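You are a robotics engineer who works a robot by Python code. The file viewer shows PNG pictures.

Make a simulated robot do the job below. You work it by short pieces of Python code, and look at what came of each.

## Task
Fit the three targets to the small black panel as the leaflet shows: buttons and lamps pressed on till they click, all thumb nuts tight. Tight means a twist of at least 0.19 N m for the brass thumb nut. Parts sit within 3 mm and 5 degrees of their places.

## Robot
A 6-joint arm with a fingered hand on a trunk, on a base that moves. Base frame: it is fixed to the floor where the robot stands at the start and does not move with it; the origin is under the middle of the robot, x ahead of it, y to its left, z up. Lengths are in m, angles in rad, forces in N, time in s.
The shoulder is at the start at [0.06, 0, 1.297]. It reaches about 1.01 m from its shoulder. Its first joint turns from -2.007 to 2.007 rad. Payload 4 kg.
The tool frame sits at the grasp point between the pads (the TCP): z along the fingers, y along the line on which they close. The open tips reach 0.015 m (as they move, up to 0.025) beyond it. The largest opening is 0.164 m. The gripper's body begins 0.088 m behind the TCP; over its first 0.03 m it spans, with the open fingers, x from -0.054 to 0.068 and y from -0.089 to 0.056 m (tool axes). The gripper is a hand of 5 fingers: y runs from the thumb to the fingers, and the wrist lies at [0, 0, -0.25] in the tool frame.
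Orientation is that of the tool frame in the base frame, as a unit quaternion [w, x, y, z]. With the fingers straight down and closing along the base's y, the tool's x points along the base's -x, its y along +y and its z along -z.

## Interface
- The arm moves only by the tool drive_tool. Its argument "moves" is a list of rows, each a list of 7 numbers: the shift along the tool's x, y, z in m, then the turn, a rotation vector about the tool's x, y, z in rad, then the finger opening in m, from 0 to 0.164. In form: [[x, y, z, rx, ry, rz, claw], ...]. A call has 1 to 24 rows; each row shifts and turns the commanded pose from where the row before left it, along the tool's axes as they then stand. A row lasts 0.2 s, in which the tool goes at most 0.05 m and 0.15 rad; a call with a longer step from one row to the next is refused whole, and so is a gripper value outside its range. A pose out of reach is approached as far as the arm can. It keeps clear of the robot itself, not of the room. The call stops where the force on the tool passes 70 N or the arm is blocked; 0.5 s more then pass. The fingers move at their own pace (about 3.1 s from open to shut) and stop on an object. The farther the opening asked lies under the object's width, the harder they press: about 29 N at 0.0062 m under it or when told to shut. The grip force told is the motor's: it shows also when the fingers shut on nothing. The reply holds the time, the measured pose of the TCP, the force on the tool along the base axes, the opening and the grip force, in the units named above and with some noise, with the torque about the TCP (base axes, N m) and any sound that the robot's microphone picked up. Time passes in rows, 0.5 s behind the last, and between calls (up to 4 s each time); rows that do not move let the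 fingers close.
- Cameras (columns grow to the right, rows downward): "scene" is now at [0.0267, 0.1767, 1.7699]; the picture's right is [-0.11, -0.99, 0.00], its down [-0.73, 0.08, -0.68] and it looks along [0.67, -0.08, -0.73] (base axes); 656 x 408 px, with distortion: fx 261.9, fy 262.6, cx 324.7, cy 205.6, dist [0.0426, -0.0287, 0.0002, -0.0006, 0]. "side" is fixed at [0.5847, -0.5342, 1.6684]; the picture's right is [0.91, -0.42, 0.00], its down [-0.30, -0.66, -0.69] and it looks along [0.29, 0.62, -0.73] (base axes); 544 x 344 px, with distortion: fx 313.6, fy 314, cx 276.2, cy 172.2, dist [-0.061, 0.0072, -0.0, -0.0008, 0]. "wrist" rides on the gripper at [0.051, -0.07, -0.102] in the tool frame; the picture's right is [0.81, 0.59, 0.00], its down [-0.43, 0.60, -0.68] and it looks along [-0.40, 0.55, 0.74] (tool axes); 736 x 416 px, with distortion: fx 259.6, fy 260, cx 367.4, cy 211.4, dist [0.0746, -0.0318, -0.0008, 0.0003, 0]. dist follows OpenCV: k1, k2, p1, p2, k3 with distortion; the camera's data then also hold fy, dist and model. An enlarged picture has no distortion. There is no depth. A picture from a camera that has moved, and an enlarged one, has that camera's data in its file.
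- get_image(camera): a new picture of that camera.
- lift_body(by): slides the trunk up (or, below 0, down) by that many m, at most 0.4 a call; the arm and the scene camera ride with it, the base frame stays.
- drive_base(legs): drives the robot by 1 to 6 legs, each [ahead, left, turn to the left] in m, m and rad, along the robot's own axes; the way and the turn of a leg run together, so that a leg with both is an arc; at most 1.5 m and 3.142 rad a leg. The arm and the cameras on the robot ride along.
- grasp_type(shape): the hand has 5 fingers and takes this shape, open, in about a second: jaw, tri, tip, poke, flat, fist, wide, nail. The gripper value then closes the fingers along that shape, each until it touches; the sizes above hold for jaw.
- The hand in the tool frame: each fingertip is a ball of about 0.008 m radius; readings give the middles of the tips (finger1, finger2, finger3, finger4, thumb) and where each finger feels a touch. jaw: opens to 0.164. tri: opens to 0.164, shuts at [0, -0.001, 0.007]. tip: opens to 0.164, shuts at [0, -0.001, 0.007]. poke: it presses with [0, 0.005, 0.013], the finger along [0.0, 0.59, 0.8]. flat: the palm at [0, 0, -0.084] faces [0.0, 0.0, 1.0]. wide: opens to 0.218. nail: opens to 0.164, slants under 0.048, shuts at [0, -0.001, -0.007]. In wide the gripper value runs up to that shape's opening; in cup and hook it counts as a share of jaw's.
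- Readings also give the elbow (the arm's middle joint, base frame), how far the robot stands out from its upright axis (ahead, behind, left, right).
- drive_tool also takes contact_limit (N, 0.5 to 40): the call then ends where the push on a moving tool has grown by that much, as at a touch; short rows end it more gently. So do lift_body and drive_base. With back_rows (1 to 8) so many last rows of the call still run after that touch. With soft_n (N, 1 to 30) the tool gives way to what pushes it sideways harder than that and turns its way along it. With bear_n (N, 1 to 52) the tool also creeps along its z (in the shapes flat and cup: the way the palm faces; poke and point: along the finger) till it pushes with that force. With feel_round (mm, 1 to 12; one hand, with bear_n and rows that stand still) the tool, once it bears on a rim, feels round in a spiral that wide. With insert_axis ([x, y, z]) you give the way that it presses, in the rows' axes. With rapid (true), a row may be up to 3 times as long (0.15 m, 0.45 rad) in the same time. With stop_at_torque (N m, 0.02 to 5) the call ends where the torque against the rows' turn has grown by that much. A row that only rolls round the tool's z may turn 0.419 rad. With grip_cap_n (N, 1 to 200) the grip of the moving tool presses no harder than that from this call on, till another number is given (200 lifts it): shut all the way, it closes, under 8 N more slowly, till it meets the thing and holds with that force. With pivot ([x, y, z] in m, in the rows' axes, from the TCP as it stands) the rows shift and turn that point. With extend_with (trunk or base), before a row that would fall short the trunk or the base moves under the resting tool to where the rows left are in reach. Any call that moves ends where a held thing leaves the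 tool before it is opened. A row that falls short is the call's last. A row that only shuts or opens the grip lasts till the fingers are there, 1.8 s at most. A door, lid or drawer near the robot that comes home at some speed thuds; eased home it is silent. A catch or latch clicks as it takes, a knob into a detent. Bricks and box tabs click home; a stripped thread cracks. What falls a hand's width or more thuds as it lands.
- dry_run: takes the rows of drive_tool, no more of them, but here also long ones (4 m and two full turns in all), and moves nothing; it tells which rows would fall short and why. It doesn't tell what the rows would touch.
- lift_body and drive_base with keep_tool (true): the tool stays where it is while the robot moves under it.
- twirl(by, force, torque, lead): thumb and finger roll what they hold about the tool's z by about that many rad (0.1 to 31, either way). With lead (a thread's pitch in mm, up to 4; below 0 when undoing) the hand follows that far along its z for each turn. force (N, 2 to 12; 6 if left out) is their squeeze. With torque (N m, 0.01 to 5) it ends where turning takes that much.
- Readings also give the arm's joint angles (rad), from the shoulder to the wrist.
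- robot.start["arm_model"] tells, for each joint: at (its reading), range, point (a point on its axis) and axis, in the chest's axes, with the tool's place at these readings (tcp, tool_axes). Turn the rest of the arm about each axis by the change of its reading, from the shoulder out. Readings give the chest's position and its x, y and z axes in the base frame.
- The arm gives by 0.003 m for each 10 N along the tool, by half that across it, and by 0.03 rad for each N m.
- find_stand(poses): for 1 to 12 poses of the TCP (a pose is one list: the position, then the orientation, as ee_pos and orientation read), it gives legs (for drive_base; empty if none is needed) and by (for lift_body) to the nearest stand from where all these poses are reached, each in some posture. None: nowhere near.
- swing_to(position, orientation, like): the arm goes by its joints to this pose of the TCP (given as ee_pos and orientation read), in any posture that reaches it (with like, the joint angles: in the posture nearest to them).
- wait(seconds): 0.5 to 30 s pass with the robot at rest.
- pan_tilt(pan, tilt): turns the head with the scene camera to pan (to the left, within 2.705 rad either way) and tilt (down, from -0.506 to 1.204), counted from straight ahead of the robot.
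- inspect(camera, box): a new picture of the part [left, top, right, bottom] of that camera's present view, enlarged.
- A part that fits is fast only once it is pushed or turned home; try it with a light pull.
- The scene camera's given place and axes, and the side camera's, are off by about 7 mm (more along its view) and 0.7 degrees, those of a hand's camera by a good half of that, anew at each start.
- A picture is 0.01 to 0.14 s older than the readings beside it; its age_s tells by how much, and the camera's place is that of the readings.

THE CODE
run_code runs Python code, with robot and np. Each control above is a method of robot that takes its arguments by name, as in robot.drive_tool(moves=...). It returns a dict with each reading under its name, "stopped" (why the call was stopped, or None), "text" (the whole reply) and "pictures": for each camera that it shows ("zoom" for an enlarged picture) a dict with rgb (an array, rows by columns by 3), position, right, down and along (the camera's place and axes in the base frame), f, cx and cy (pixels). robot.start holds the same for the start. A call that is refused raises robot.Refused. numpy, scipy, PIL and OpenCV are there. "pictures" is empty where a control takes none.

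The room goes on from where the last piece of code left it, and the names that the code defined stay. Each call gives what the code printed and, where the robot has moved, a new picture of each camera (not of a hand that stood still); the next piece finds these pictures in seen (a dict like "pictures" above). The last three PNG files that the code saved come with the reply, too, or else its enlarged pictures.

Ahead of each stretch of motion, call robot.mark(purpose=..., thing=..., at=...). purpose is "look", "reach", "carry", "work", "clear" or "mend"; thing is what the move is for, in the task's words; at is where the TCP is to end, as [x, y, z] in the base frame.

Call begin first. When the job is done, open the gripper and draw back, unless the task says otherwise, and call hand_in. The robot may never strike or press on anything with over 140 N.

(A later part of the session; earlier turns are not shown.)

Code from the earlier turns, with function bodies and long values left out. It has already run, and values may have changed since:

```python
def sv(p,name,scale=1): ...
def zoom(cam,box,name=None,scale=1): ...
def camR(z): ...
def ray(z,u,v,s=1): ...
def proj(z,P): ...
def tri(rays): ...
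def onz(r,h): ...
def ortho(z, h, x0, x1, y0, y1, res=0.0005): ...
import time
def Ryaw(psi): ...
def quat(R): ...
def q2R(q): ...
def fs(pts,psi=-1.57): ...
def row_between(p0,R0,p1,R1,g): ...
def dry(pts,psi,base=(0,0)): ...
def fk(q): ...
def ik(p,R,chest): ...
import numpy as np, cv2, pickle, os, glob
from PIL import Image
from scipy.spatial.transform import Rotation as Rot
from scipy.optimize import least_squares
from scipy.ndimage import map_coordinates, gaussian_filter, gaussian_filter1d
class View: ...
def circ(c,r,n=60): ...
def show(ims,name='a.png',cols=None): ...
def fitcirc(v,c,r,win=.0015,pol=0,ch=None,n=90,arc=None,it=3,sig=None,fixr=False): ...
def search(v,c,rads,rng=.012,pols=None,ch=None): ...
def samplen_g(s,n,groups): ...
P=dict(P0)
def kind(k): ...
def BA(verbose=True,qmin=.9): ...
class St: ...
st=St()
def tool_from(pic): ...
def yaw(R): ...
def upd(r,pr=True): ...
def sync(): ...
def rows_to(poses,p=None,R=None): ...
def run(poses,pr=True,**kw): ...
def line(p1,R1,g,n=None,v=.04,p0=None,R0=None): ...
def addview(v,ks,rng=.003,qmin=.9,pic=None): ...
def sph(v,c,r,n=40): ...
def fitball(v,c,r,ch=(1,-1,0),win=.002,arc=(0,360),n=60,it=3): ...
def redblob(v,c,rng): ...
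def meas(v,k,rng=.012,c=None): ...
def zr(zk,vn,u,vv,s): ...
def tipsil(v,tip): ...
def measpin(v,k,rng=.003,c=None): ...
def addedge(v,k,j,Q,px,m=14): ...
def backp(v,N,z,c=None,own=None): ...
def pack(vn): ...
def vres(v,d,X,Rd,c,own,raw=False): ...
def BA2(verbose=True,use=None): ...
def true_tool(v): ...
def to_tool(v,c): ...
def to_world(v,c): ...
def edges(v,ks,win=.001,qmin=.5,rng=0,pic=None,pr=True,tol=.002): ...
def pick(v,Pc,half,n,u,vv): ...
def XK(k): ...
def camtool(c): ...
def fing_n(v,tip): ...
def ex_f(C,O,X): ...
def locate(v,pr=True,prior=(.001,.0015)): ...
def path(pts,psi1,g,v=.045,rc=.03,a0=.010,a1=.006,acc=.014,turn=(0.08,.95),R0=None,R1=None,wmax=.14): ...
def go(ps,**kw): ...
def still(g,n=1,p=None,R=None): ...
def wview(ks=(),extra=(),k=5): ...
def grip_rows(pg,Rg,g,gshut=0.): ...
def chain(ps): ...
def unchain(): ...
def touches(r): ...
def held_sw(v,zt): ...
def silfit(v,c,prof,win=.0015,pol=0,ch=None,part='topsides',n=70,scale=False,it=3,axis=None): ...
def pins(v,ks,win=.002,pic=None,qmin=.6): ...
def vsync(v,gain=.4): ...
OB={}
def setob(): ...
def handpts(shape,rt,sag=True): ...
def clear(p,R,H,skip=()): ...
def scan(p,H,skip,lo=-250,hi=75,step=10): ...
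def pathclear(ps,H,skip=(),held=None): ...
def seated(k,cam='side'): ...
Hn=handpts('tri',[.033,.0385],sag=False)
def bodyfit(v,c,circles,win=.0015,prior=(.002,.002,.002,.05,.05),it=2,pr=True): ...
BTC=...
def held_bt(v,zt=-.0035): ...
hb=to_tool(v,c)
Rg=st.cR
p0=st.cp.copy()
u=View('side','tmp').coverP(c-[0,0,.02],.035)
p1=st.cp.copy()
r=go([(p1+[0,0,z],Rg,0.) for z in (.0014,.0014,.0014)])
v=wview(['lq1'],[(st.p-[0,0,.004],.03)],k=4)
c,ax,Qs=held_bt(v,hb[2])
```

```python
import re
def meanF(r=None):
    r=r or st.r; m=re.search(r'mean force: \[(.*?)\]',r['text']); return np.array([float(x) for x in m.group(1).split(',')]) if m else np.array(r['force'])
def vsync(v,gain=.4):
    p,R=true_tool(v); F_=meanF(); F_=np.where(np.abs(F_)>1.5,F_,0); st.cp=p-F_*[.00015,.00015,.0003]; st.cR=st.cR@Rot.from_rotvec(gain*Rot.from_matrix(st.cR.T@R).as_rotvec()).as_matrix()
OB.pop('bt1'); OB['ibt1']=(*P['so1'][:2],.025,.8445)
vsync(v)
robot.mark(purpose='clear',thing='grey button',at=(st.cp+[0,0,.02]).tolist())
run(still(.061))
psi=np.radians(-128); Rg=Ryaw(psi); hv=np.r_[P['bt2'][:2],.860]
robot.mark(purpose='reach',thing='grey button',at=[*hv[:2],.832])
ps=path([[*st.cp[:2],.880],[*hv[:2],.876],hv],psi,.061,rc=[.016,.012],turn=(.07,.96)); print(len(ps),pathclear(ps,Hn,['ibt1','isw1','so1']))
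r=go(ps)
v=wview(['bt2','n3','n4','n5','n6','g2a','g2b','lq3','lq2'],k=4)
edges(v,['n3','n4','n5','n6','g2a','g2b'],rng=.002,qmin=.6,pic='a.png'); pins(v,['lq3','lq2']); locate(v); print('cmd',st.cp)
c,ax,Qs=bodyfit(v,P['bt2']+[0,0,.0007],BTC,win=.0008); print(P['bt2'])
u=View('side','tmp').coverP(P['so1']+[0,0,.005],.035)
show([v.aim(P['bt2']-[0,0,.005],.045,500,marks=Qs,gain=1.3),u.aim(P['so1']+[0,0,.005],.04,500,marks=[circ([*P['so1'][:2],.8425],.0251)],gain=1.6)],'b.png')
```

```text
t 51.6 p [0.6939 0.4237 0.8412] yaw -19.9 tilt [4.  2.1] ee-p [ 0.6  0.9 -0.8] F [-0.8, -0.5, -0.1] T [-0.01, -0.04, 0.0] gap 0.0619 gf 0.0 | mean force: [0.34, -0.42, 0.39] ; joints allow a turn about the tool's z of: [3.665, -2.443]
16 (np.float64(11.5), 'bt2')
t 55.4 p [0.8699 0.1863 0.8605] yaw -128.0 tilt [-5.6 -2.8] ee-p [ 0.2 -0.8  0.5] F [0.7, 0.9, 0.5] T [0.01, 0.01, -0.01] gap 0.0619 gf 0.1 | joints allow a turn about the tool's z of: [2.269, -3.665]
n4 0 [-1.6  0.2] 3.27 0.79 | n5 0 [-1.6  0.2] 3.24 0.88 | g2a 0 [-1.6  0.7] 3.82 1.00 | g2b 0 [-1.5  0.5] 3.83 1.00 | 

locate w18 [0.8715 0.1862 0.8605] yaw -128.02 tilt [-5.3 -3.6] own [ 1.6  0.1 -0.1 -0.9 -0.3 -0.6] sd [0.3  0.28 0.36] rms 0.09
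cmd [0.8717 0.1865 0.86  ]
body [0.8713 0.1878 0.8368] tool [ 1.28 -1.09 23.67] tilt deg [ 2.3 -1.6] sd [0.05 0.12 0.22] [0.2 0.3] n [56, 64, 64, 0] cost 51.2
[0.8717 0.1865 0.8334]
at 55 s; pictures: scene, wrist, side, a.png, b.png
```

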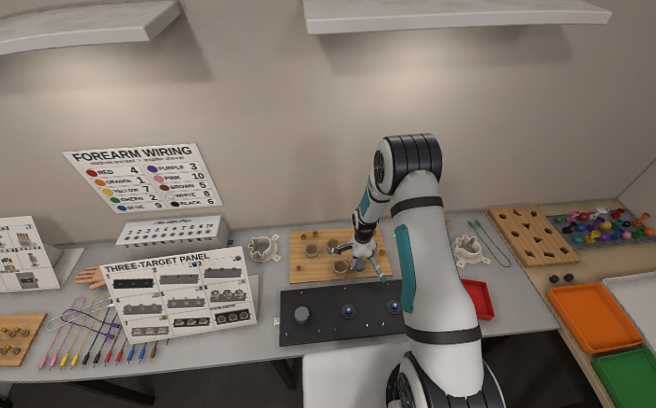

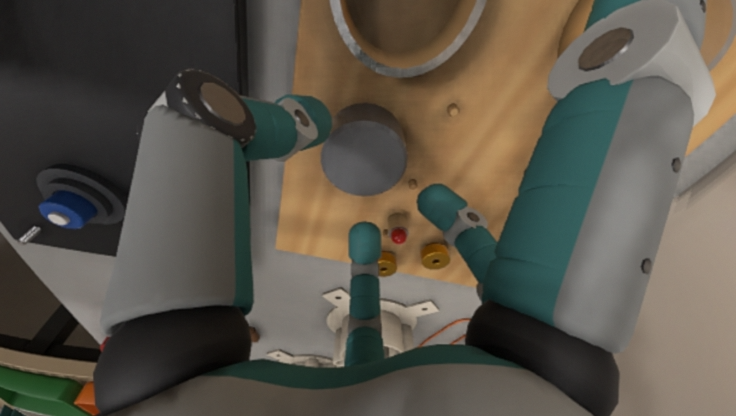

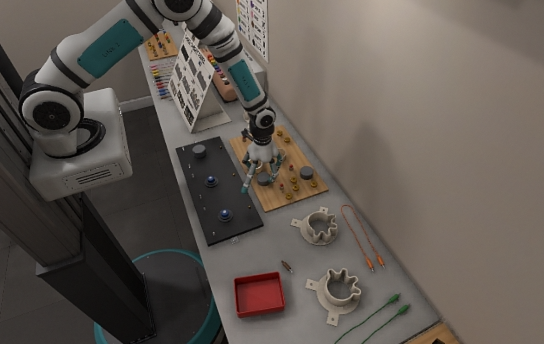

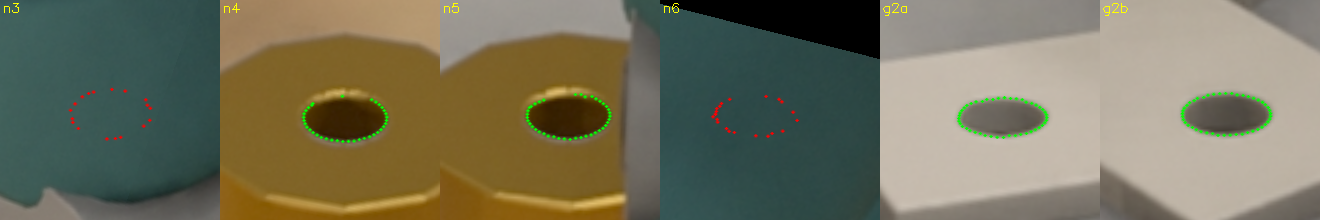

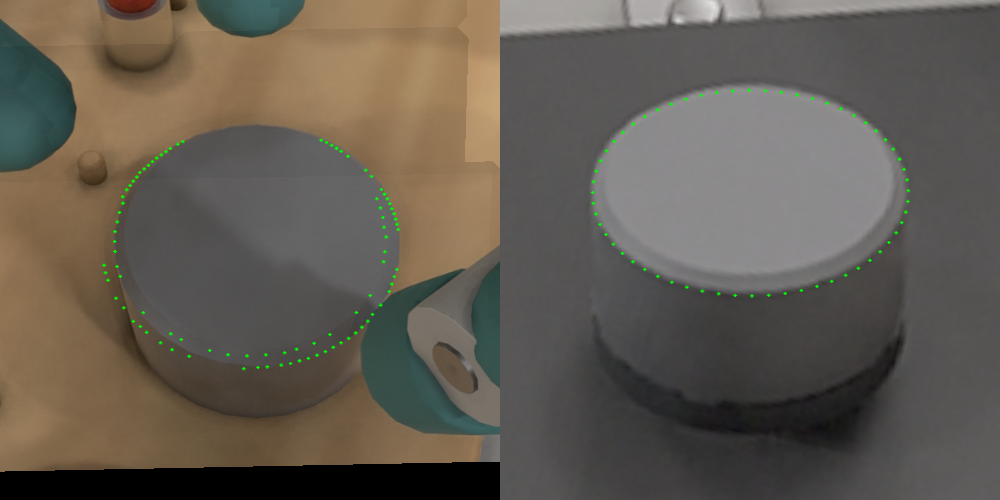

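```python
BTP=[(.0233,0),(.0251,-.0016),(.0251,-.025)]
f=silfit(v,P['bt2']+[0,0,.0007],BTP,.003,0,None,part='all',n=120,it=4); cb=np.r_[backp(v,[f['n']],.8341)[0],.8341]; print(cb,f['q'],f['dr'])
c,ax,Qs=bodyfit(v,cb,BTC,win=.0006)
vsync(v); pg=np.r_[cb[:2],.8325]
print(clear(pg,Rg,Hn,['bt2']))
robot.mark(purpose='reach',thing='grey button',at=pg.tolist())
r=go(grip_rows(pg,Rg,.061))
psi=np.radians(-147); Rg=Ryaw(psi); hv=np.r_[P['so2'][:2],.871]
robot.mark(purpose='carry',thing='grey button',at=[*hv[:2],.842])
HB=[[.02*np.cos(a),.02*np.sin(a),.018,.005] for a in np.arange(0,6.3,.5)]
ps=path([[*pg[:2],.884],[*hv[:2],.882],hv],psi,0.,rc=[.014,.008],turn=(.25,.95),a0=.012); print(len(ps),pathclear(ps,Hn,['bt2'],held=HB))
r=go(ps)
v=wview(['fl2','lq3','st4','st5','st6','lq2','st3'],[(st.cp+[0,0,.0],.03)],k=4)
edges(v,['fl2'],win=.0025,qmin=.2); pins(v,['lq2','lq3','st3','st4','st5'],pic='a.png'); locate(v); print('cmd',st.cp)
def held_bt(v,zt=-.002,xy=None):
    if xy is None:
        T=touches(st.r)[:,:2]; xy=least_squares(lambda x:np.linalg.norm(T-x,axis=1)-.025,[0,0.]).x; print('by touch',xy*1e3)
    c=search(v,to_world(v,[*xy,zt])-[0,0,.0016],[.0251],.004)+[0,0,.0016]
    c,ax,Qs=bodyfit(v,c,BTC,win=.0008,pr=False); return bodyfit(v,c,BTC,win=.0006)
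c,ax,Qs=held_bt(v); print('bottom',c-ax*.025,'target',P['so2'])
u=View('side','tmp').coverP(c-[0,0,.02],.035)
mk=[circ(c-ax*.025,.0251),(circ(P['fl2'],.0251),(255,0,0))]
show([v.aim(st.p-[0,0,.018],[.04,.045],600,marks=Qs+mk[1:],gain=1.8),u.aim(c-[0,0,.025],[.04,.045],600,marks=mk,gain=1.8)],'b.png')
```

```text
[0.8708 0.1855 0.8341] 0.8583333333333333 -6.635786949830149e-05
body [0.8708 0.1853 0.834 ] tool [-0.97  0.13 26.51] tilt deg [ 0.2 -0.6] sd [0.04 0.06 0.11] [0.2 0.1] n [76, 78, 90, 86] cost 28.5
(np.float64(0.010291389877563404), 'pg2')
t 57.8 p [0.8715 0.187  0.8315] yaw -127.9 tilt [1.5 3.4] ee-p [-0.3 -1.4  0.9] F [-0.4, -0.1, 0.0] T [0.0, -0.01, -0.02] gap 0.0465 gf 29.0 | mean force: [-0.01, 0.1, 0.2] ; touch: [-, [0.0153, 0.0209, 0.0058], [-0.0148, 0.021, 0.006], -, [-0.0003, -0.0234, 0.0052]] ; joints allow a turn about the tool's z of: [2.269, -3.665]
9 (np.float64(10.3), 'isw2')
t 60.0 p [0.6936 0.2564 0.87  ] yaw -147.0 tilt [-0.5 -0.9] ee-p [ 0.1  1.  -0.4] F [0.0, 0.9, -0.2] T [0.0, -0.02, -0.01] gap 0.0465 gf 28.7 | touch: [-, [0.0137, 0.0213, 0.0057], [-0.0151, 0.0207, 0.0063], -, [-0.0004, -0.0225, 0.0049]] ; joints allow a turn about the tool's z of: [3.491, -5.76]
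fl2 0 [-1.1 -0.9] 25.31 0.44 | 
lq2 [-1.  -0.7 -0.2] q 0.77 dr -0.08 | lq3 [-1.3 -0.5  0.1] q 0.98 dr -0.04 | st3 [-0.2 -0.6  0.2] q 0.83 dr -0.04 | st4 [-0.7 -0.1  0.4] q 0.76 dr -0.07 | st5 [-0.8  0.1  0.2] q 0.92 dr -0.04 | 
locate w19 [0.6944 0.2572 0.8705] yaw -146.89 tilt [-0.8  0.1] own [0.9 0.7 0.5 1.  0.2 1.3] sd [0.23 0.16 0.22] rms 0.17
cmd [0.6942 0.2576 0.871 ]
by touch [-0.247   1.4065]
body [0.6955 0.259  0.8727] tool [ 1.88 -0.83 -2.17] tilt deg [0.6 0.2] sd [0.04 0.06 0.09] [0.2 0.1] n [49, 53, 62, 49] cost 25.8
bottom [0.6953 0.2589 0.8477] target [0.6942 0.2576 0.8251]
at 60 s; pictures: scene, wrist, side, a.png, b.png
```

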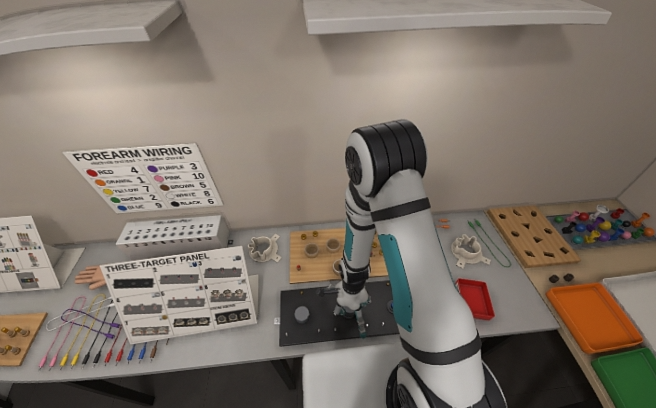

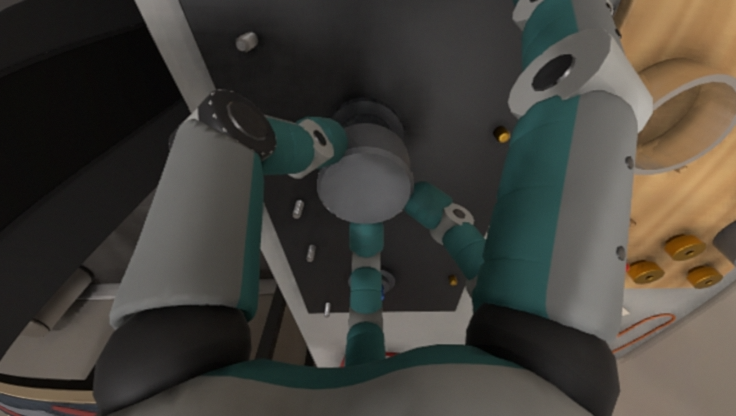

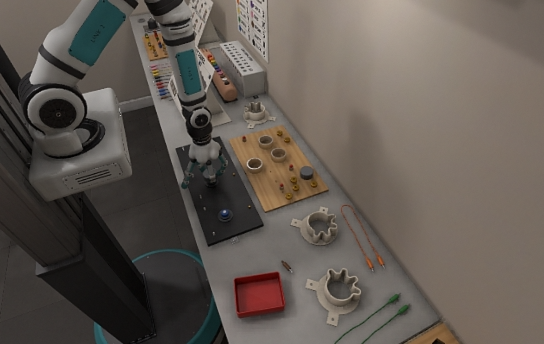

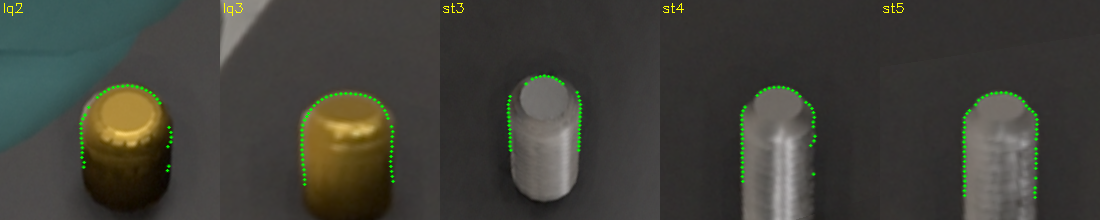

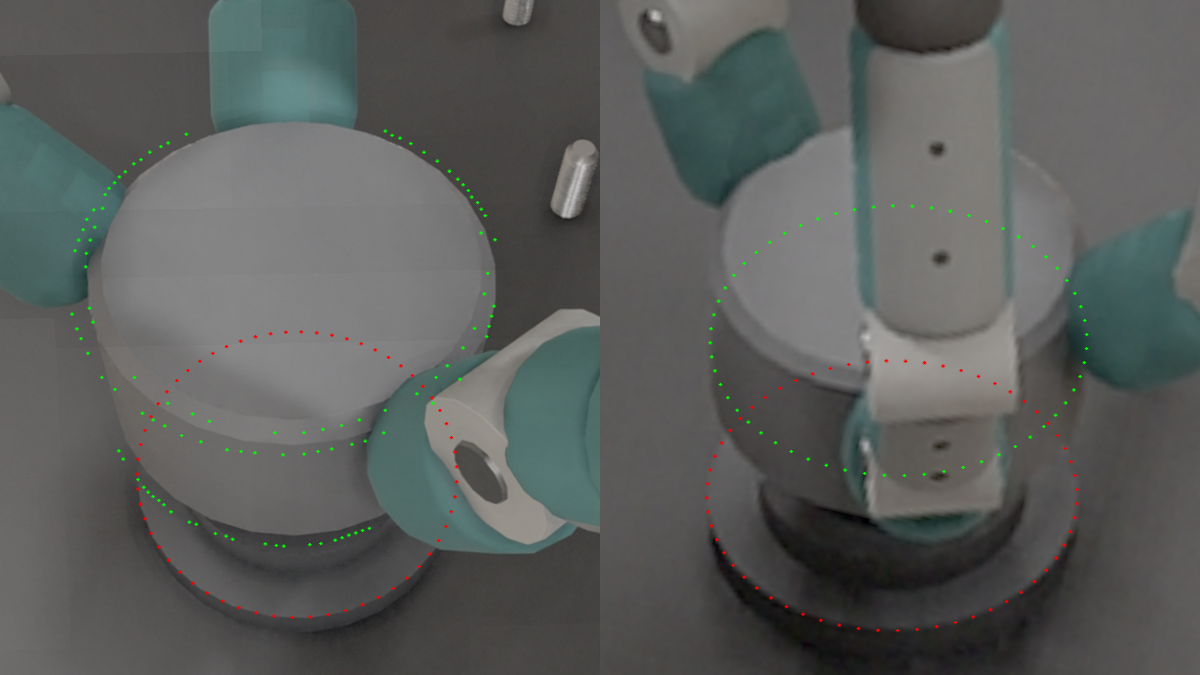

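```python
def held_bt(v,zt=None,xy=None,pr=True):
    if xy is None:
        T=touches(st.r)[:,:2]; xy=least_squares(lambda x:np.linalg.norm(T-x,axis=1)-.025,[0,0.]).x; print('by touch',xy*1e3)
    best=None
    for z in (np.arange(-.007,.006,.0015) if zt is None else [zt]):
        f=silfit(v,to_world(v,[*xy,z]),BTP,.003,0,None,part='all',n=100,it=3)
        if f is not None and (best is None or f['q']>best[0]): best=(f['q'],z,f)
    print('outline',best[:2],to_tool(v,best[2]['c'])*1e3)
    c,ax,Qs=bodyfit(v,best[2]['c'],BTC,win=.0007,pr=False); return bodyfit(v,c,BTC,win=.0005)
c,ax,Qs=held_bt(v); print('bottom',c-ax*.025,'target',P['so2'])
mk=[circ(c-ax*.025,.0251),circ(c,.0233),(circ(P['fl2'],.0251),(255,0,0))]
show([v.aim(st.p-[0,0,.018],[.04,.045],600,marks=Qs+mk[2:],gain=1.8),u.aim(c-[0,0,.02],[.04,.045],600,marks=mk,gain=1.8)],'b.png')
print(st.r['fingertips'])
```

```text
by touch [-0.247   1.4065]
outline (np.float64(0.82), np.float64(-0.0009999999999999983)) [0.2557 0.1036 0.0993]
body [0.6946 0.255  0.8675] tool [-1.12  1.97  3.05] tilt deg [ 0.  -0.9] sd [0.04 0.06 0.09] [0.1 0.1] n [78, 73, 68, 89] cost 27.8
bottom [0.6946 0.2554 0.8425] target [0.6942 0.2576 0.8251]
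[[0.089, -0.0288, 0.0049], [0.0168, 0.0251, 0.0069], [-0.0166, 0.0245, 0.0061], [-0.0942, -0.0307, 0.004], [0.0004, -0.0269, 0.0048]]
at 60 s; pictures: b.png
```

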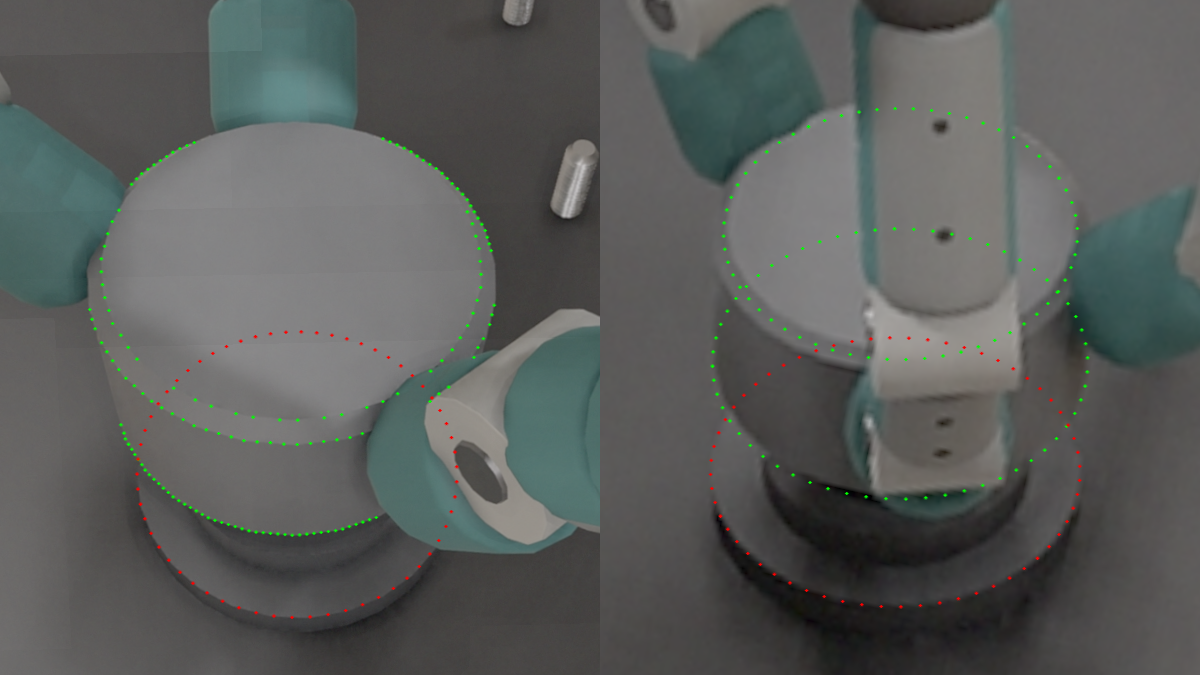

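```python
fs=sorted(glob.glob('*wrist*.png')); print(fs[-8:]); print([f for f in sorted(os.listdir('.')) if 'zoom' not in f][-30:])
ims=[cv2.resize(np.array(Image.open(f).convert('RGB'))[90:270,280:470],None,fx=2.5,fy=2.5,interpolation=cv2.INTER_CUBIC) for f in fs[-8:]]
if ims: show(ims,'a.png',4)
```

```text
[]
['.link', '.mark', '.new', '.shown', 'a.png', 'b.png', 'c.png', 'lib1.py', 'lib2.py', 'now.json', 'pics', 'printed.txt', 'sc1.png', 'sd0.png', 'w0.png', 'w1.png', 'w2.png', 'w4.png']
at 60 s; pictures: none, as the robot has not moved
```

```python
fs=sorted(glob.glob('pics/*wrist*.png')); print(fs[-24:])
seenh=set(); ims=[]
for f in fs[-40:]:
    a=np.array(Image.open(f).convert('RGB')); im=cv2.resize(a[90:270,280:470],None,fx=1.6,fy=1.6,interpolation=cv2.INTER_CUBIC); cv2.putText(im,os.path.basename(f),(2,14),0,.5,(255,255,0)); ims.append(im)
show(ims[-24:],'a.png',6)
```

```text
['pics/268_wrist.png', 'pics/270_wrist.png', 'pics/271_wrist.png', 'pics/277_wrist.png', 'pics/287_wrist.png', 'pics/288_wrist.png', 'pics/295_wrist.png', 'pics/297_wrist.png', 'pics/298_wrist.png', 'pics/306_wrist.png', 'pics/308_wrist.png', 'pics/309_wrist.png', 'pics/315_wrist.png', 'pics/317_wrist.png', 'pics/318_wrist.png', 'pics/324_wrist.png', 'pics/326_wrist.png', 'pics/328_wrist.png', 'pics/329_wrist.png', 'pics/337_wrist.png', 'pics/339_wrist.png', 'pics/341_wrist.png', 'pics/342_wrist.png', 'pics/354_wrist.png']
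at 60 s; pictures: a.png
```

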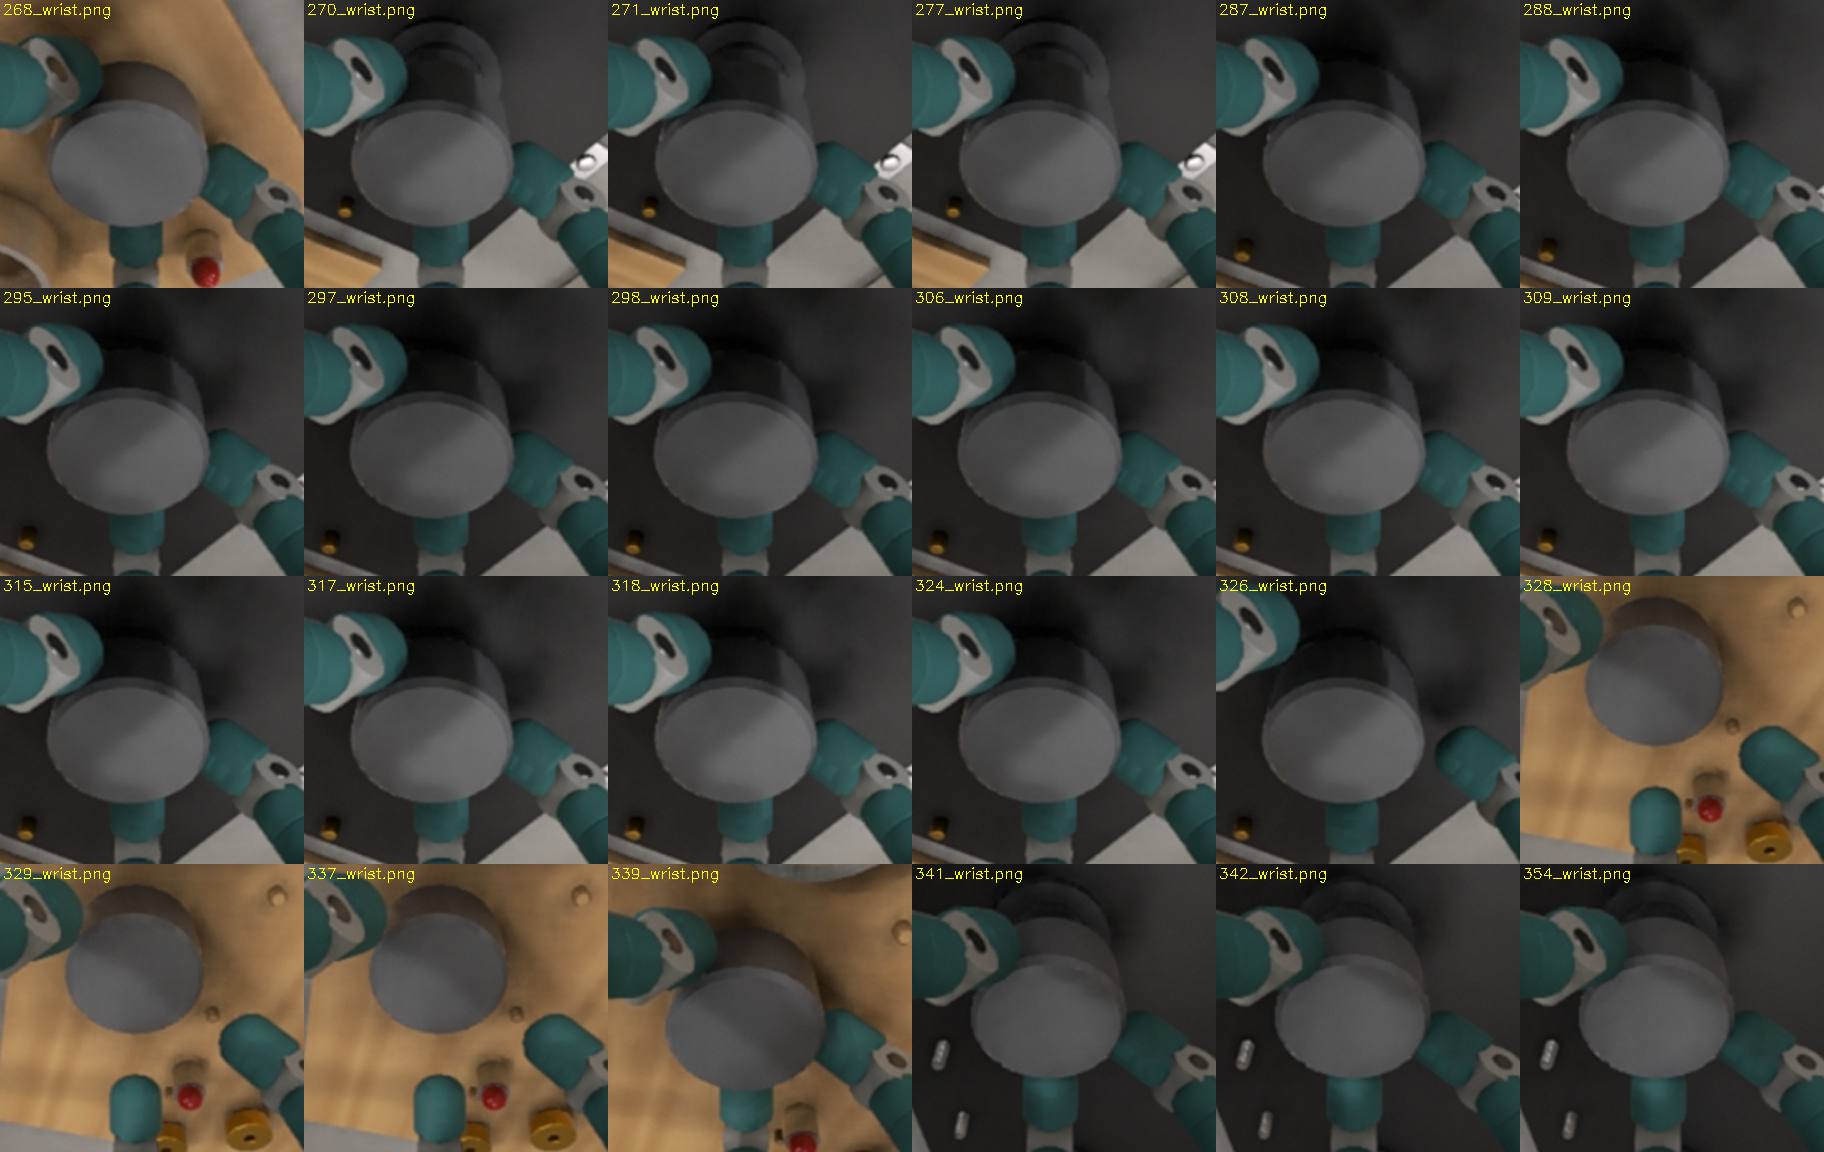

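```python
hb=to_tool(v,c); vsync(v); Rg=st.cR
d=np.r_[(P['so2']-(c-ax*.02))[:2],0]+[-.0002,0,0]; tg=st.cp+d; print(d)
ps=[(np.r_[tg[:2],z],Rg,0.) for z in (.8695,.867,.863,.859,.855,.851,.848,.845,.843)]
r=go(ps,contact_limit=6)
v=wview(['lq2','st3','st4','st5','lq3'],[(st.p+[0,0,.0],.03)],k=4)
pins(v,['lq2','st3','st4','st5','lq3']); locate(v)
c,ax,Qs=held_bt(v); print('bottom',c-ax*.025)
u=View('side','tmp').coverP(c-[0,0,.02],.035)
show([v.aim(st.p-[0,0,.012],[.04,.04],500,marks=Qs,gain=1.8),u.aim(c-[0,0,.02],[.04,.04],500,marks=[(circ(P['fl2'],.0251),(255,0,0))],gain=1.8)],'b.png')
```

```text
[-0.0006  0.0024  0.    ]
t 62.3 p [0.6937 0.2613 0.8522] yaw -146.9 tilt [-1.7 -2.3] ee-p [ 1.1 -0.3 -0.3] F [0.4, 0.4, 1.4] T [0.0, 0.02, 0.02] gap 0.0469 gf 29.7 | touch: [-, [0.0153, 0.02, 0.0045], [-0.0141, 0.0193, 0.0047], -, [0.0003, -0.0247, 0.0063]] ; joints allow a turn about the tool's z of: [3.316, -5.76] ; stopped in row 8: the force on the tool changed by as much as was asked; the commanded pose now lies on the row's line, as far along as the tool got
st3 [-1.4  0.5  0.6] q 0.84 dr -0.04 | lq3 [-2.1 -0.4 -0.5] q 1.00 dr -0.05 | 
locate w20 [0.6956 0.2611 0.8524] yaw -146.85 tilt [-1.3 -2.3] own [ 1.7 -0.2  0.2  0.  -0.4  1.5] sd [0.32 0.19 0.36] rms 0.04
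by touch [ 1.1118 -0.1926]
outline (np.float64(0.69), np.float64(-0.0024999999999999988)) [ 0.8873 -1.233  -1.9308]
body [0.6959 0.2615 0.852 ] tool [ 0.42 -0.18  0.46] tilt deg [-0.5  0.3] sd [0.04 0.06 0.1 ] [0.2 0.1] n [55, 68, 56, 50] cost 50.2
bottom [0.6961 0.2614 0.827 ]
at 62 s; pictures: scene, wrist, side, b.png
```

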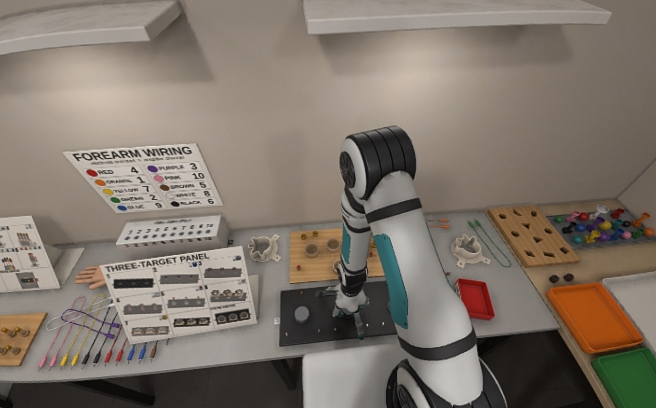

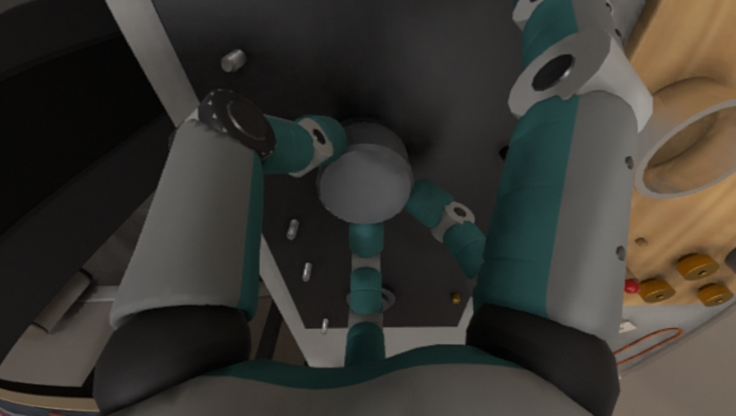

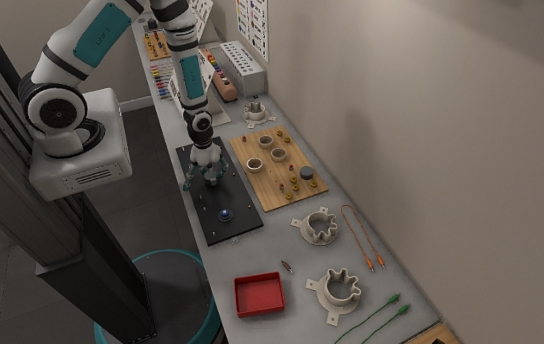

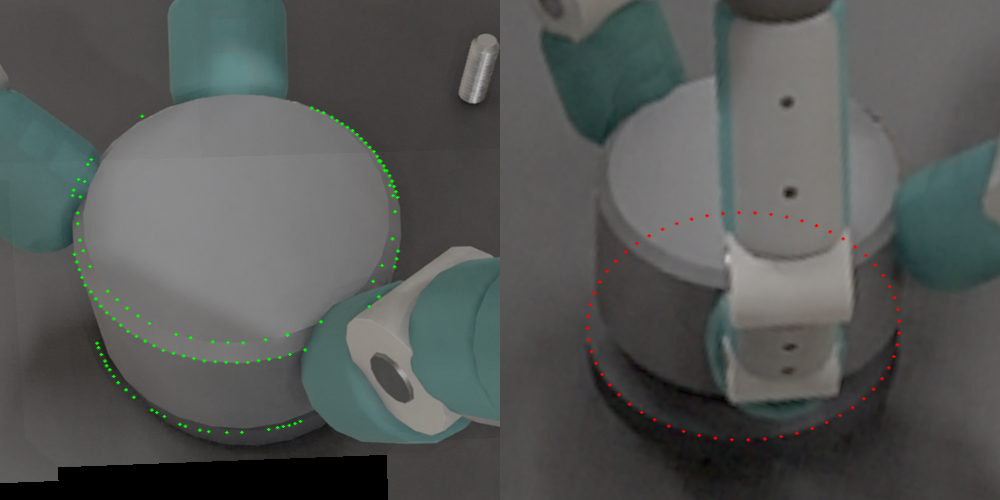

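```python
lib12=r'''
from scipy.optimize import differential_evolution
def gradfield(v,c,half,n=700,sig=2.):
    raw=v.aim(c,half,n).astype(np.float32); geo=v.last; valid=cv2.erode((raw.sum(2)>0).astype(np.uint8),np.ones((9,9)))>0
    L=np.log(raw+25); gx=gaussian_filter(L,(sig,sig,0),order=(0,1,0)); gy=gaussian_filter(L,(sig,sig,0),order=(1,0,0)); gx[~valid]=0; gy[~valid]=0
    return gx*sig,gy*sig,geo,v.pose()[0]
def circpts(c,ax,r,dz,arc,p,n=40):
    a0=np.arctan2(p[1]-c[1],p[0]-c[0]); a=a0+np.concatenate([np.radians(np.linspace(l,h,max(3,int((h-l)/5)))) for l,h in arc])
    ex=np.array([1.,0,0]); ex-=ax*(ax@ex); ex/=np.linalg.norm(ex); ey=np.cross(ax,ex)
    return c+ax*dz+r*(np.outer(np.cos(a),ex)+np.outer(np.sin(a),ey)),np.outer(-np.sin(a),ex)+np.outer(np.cos(a),ey)
def gscore(G,X,T,sat=.02):
    gx,gy,(P_,rt,dn,res,n,m),p=G; a=P_-p; D=np.linalg.norm(a); a/=D
    def pr(Y): q=Y-p; q=q*(D/(q@a))[:,None]; return np.c_[q@rt/res+n/2,q@dn/res+m/2]
    u=pr(X); t=pr(X+T*1e-4)-u; t/=np.linalg.norm(t,axis=1)[:,None]
    i=np.clip(np.round(u[:,1]).astype(int),0,m-1); j=np.clip(np.round(u[:,0]).astype(int),0,n-1)
    g=np.linalg.norm(gx[i,j]*t[:,1:]-gy[i,j]*t[:,:1],axis=1); return (g/(g+sat)).mean()
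def bodysearch(v,c,circles,half,rng=(.004,.004,.005,.12,.12),sig=3.,seed=0):
    G=gradfield(v,c,half,sig=sig); c=np.array(c,float)
    def f(x):
        ax=np.array([x[3],x[4],1.]); ax/=np.linalg.norm(ax); XT=[circpts(c+x[:3],ax,r,dz,arc,G[3]) for r,dz,arc,*_ in circles]
        return -gscore(G,np.concatenate([a for a,b in XT]),np.concatenate([b for a,b in XT]))
    s=differential_evolution(f,[(-r,r) for r in rng],seed=seed,popsize=25,maxiter=70,tol=1e-4,polish=False,strategy='randtobest1bin'); x=s.x
    ax=np.array([x[3],x[4],1.]); ax/=np.linalg.norm(ax); cc=c+x[:3]
    print('search',cc,'tool',(to_tool(v,cc)*1e3).round(1) if v.cam=='wrist' else '','tilt',np.degrees(x[3:]).round(1),'score %.3f'%-s.fun)
    return cc,ax,[circpts(cc,ax,r,dz,arc,G[3])[0] for r,dz,arc,*_ in circles]
'''
exec(lib12)
BTS=[(.0233,0,[(-120,30),(140,220)]),(.0251,-.0016,[(-140,30),(90,140)]),(.0251,-.025,[(-75,25)])]
t=time.time()
for sd_ in (0,1): c,ax,Qs=bodysearch(v,to_world(v,[0,0,.001]),BTS,.042,seed=sd_)
print(time.time()-t,'bottom',c-ax*.025,P['so2'])
u2=View('scene','tmp').coverP(c-[0,0,.02],.035)
def cyl(c,ax,r,dz): return circpts(c,ax,r,dz,[(0,360)],c+[1,0,0])[0]
mk=[cyl(c,ax,.0251,-.025),cyl(c,ax,.0251,-.0016),(circ(P['fl2'],.0251),(255,0,0))]
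show([v.aim(st.p-[0,0,.012],[.04,.04],600,marks=Qs+mk[2:],gain=1.8),u.aim(c-[0,0,.015],[.04,.04],600,marks=mk,gain=1.8),u2.aim(c-[0,0,.015],[.04,.04],600,marks=mk,gain=1.8)],'b.png')
```

```text
search [0.6957 0.2602 0.8502] tool [-0.4  0.8  2.2] tilt [0.9 1.4] score 0.839
search [0.6957 0.2601 0.85  ] tool [-0.5  1.   2.5] tilt [0.8 1.5] score 0.839
13.540520906448364 bottom [0.6954 0.2594 0.825 ] [0.6942 0.2576 0.8251]
at 62 s; pictures: b.png
```

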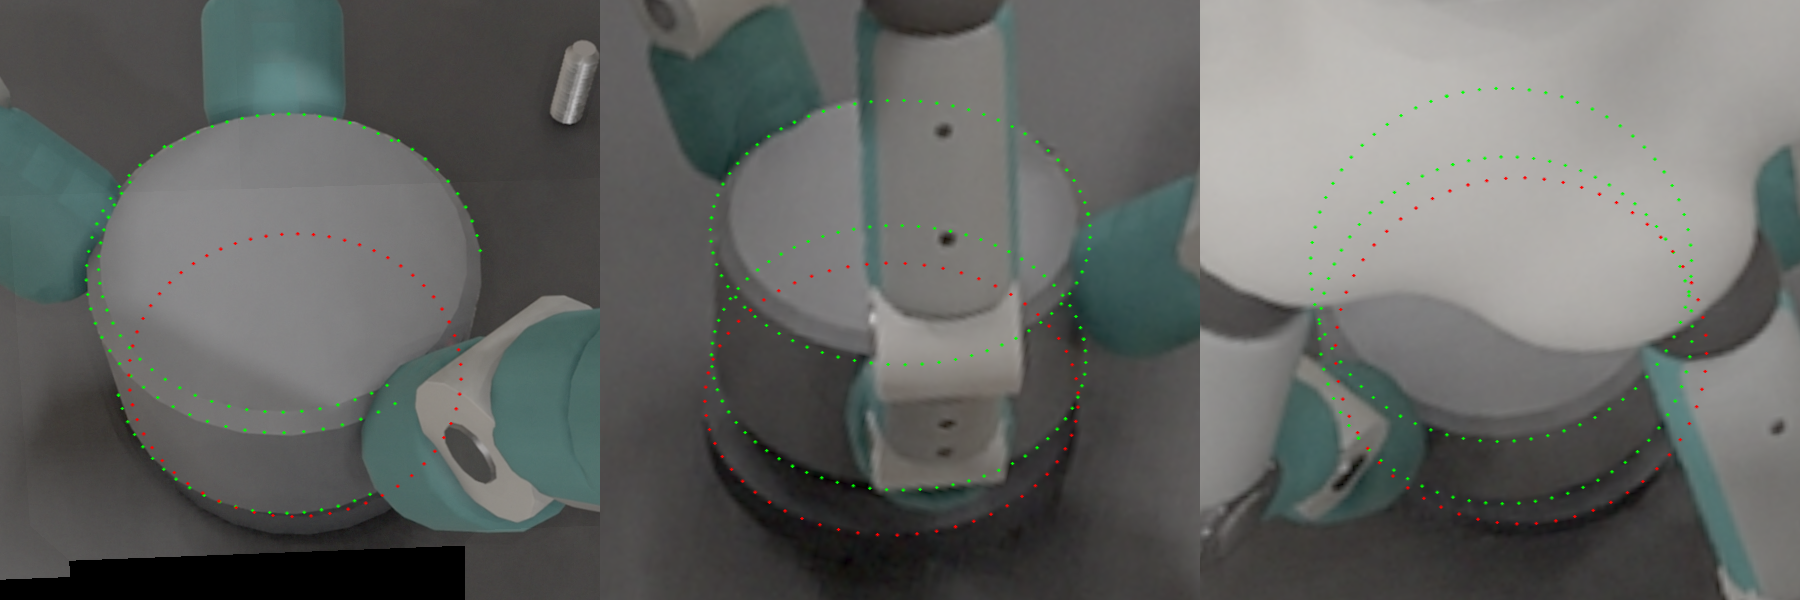

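```python
vsync(v); Rg=st.cR
d=np.r_[(P['so2']-(c-ax*.025))[:2],0]; tg=st.cp+d; print(d)
robot.mark(purpose='mend',thing='grey button',at=[*tg[:2],.847])
z0=st.cp[2]
ps=[(np.r_[tg[:2],z0+dz],Rg,0.) for dz in (.0004,0,-.002,-.004,-.006,-.008,-.010)]
r=go(ps,contact_limit=6)
v=wview(['st3','st4','st5','lq3'],[(st.p+[0,0,.0],.03)],k=4)
pins(v,['st3','st4','st5','lq3']); locate(v)
c,ax,Qs=bodysearch(v,to_world(v,[0,0,.001]),BTS,.042); print('bottom',c-ax*.025)
u=View('side','tmp').coverP(c-[0,0,.02],.035)
show([v.aim(st.p-[0,0,.012],[.04,.04],500,marks=Qs,gain=1.8),u.aim(c-[0,0,.02],[.04,.04],500,marks=[(circ(P['fl2'],.0251),(255,0,0))],gain=1.8)],'b.png')
```

```text
[-0.0012 -0.0018  0.    ]
t 64.3 p [0.6945 0.2579 0.8479] yaw -146.9 tilt [-1.5 -1.8] ee-p [-3.   0.4  0.8] F [1.4, -0.2, 2.8] T [0.05, -0.01, 0.0] gap 0.0466 gf 29.0 | touch: [-, [0.0148, 0.0194, 0.0055], [-0.015, 0.0196, 0.0047], -, [0.0001, -0.0239, 0.0065]] ; joints allow a turn about the tool's z of: [2.269, -4.712] ; stopped in row 7: the force on the tool changed by as much as was asked; the commanded pose now lies on the row's line, as far along as the tool got
st3 [ 1.  -0.8 -0.3] q 0.84 dr -0.03 | st4 [ 0.9 -0.5  0.1] q 0.85 dr -0.05 | st5 [ 0.9 -0.3  0. ] q 0.94 dr -0.05 | lq3 [0.5 0.1 0.1] q 1.00 dr -0.05 | 
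locate w21 [0.6937 0.2587 0.8482] yaw -146.83 tilt [-1.4 -1.4] own [-0.9  0.8  0.4  0.4 -0.2  0.6] sd [0.25 0.18 0.3 ] rms 0.06
search [0.6934 0.2572 0.8456] tool [-1.   1.1  2.6] tilt [-0.2  0.4] score 0.845
bottom [0.6935 0.257  0.8206]
at 64 s; pictures: scene, wrist, side, b.png
```

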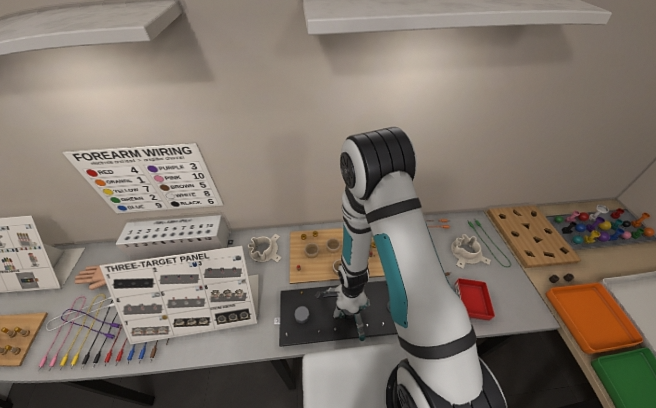

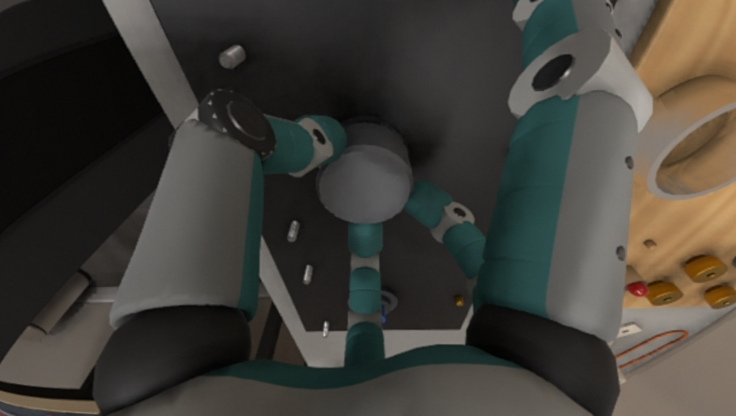

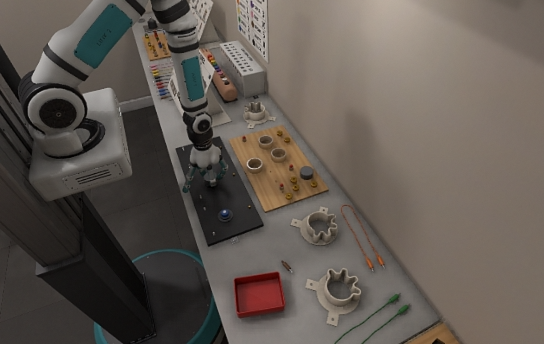

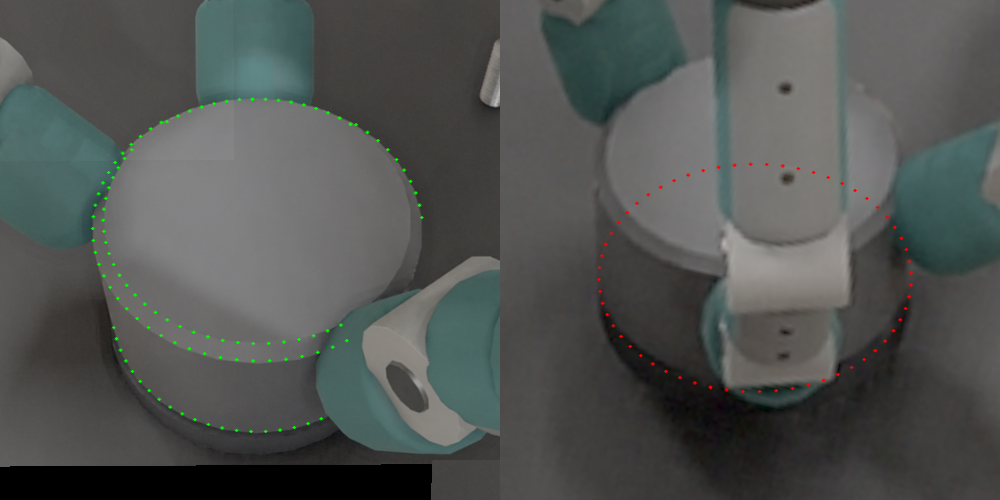

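```python
def press_pull(thing,depth=.0100,lim=24,g=0.,n=6,k=.00041,pull=3.2):
    Rg=st.cR; p0=st.cp.copy()
    robot.mark(purpose='work',thing=thing,at=(p0-[0,0,.002]).tolist())
    r=go([(p0-[0,0,depth*i/n],Rg,g) for i in range(1,n+1)],contact_limit=lim)
    if 'heard' not in r['text']: print('NO CLICK'); return False
    Fz=r['force'][2]; up=(Fz+pull)*k; p1=st.cp.copy()
    r=go([(p1+[0,0,up*t],Rg,g) for t in (.45,.85,1,1,1)])
    return True
vsync(v); ok=press_pull('grey button',depth=.009)
v=wview(['st3','st4','st5','lq3'],[(st.p+[0,0,.0],.03)],k=4)
pins(v,['st3','st4','st5','lq3']); locate(v)
c,ax,Qs=bodysearch(v,to_world(v,[0,0,.001]),BTS,.042); print('bottom',c-ax*.025)
show([v.aim(st.p-[0,0,.012],[.04,.04],500,marks=Qs,gain=1.8)],'b.png')
```

```text
t 65.8 p [0.693  0.2592 0.8466] yaw -146.8 tilt [ 1.  -1.6] ee-p [ 0.4  0.6 -1.8] F [0.7, 0.5, 24.1] T [0.03, -0.05, -0.01] gap 0.0475 gf 29.3 | touch: [-, [0.0152, 0.0199, 0.0051], [-0.015, 0.0205, 0.0046], -, [-0.0002, -0.0224, 0.0049]] ; joints allow a turn about the tool's z of: [2.094, -4.363] ; heard: snap
t 66.8 p [0.6946 0.259  0.8489] yaw -146.9 tilt [ 1.1 -1.1] ee-p [-2.7 -0.1 -1.9] F [0.0, 0.0, -6.7] T [0.01, -0.03, 0.05] gap 0.0474 gf 29.1 | mean force: [-0.5, 0.34, -5.98] ; touch: [-, [0.0147, 0.0209, 0.0062], [-0.0149, 0.0209, 0.0044], -, [-0.0001, -0.0234, 0.0045]] ; joints allow a turn about the tool's z of: [2.443, -4.887]
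st3 [ 0.4 -0.7 -0. ] q 0.82 dr 0.00 | st4 [ 0.5 -1.   0.9] q 0.85 dr -0.03 | st5 [ 0.6 -0.9  1.1] q 0.96 dr -0.03 | lq3 [ 0.8 -0.5  1.5] q 1.00 dr -0.04 | 
locate w22 [0.6938 0.2594 0.8476] yaw -146.82 tilt [0.6 0.1] own [-0.9  0.3 -1.2  1.2  0.5  0.6] sd [0.25 0.17 0.3 ] rms 0.06
search [0.6939 0.2571 0.8444] tool [-1.1  2.   3.2] tilt [-0.4 -0.6] score 0.837
bottom [0.6941 0.2574 0.8194]
at 67 s; pictures: scene, wrist, side, b.png
```

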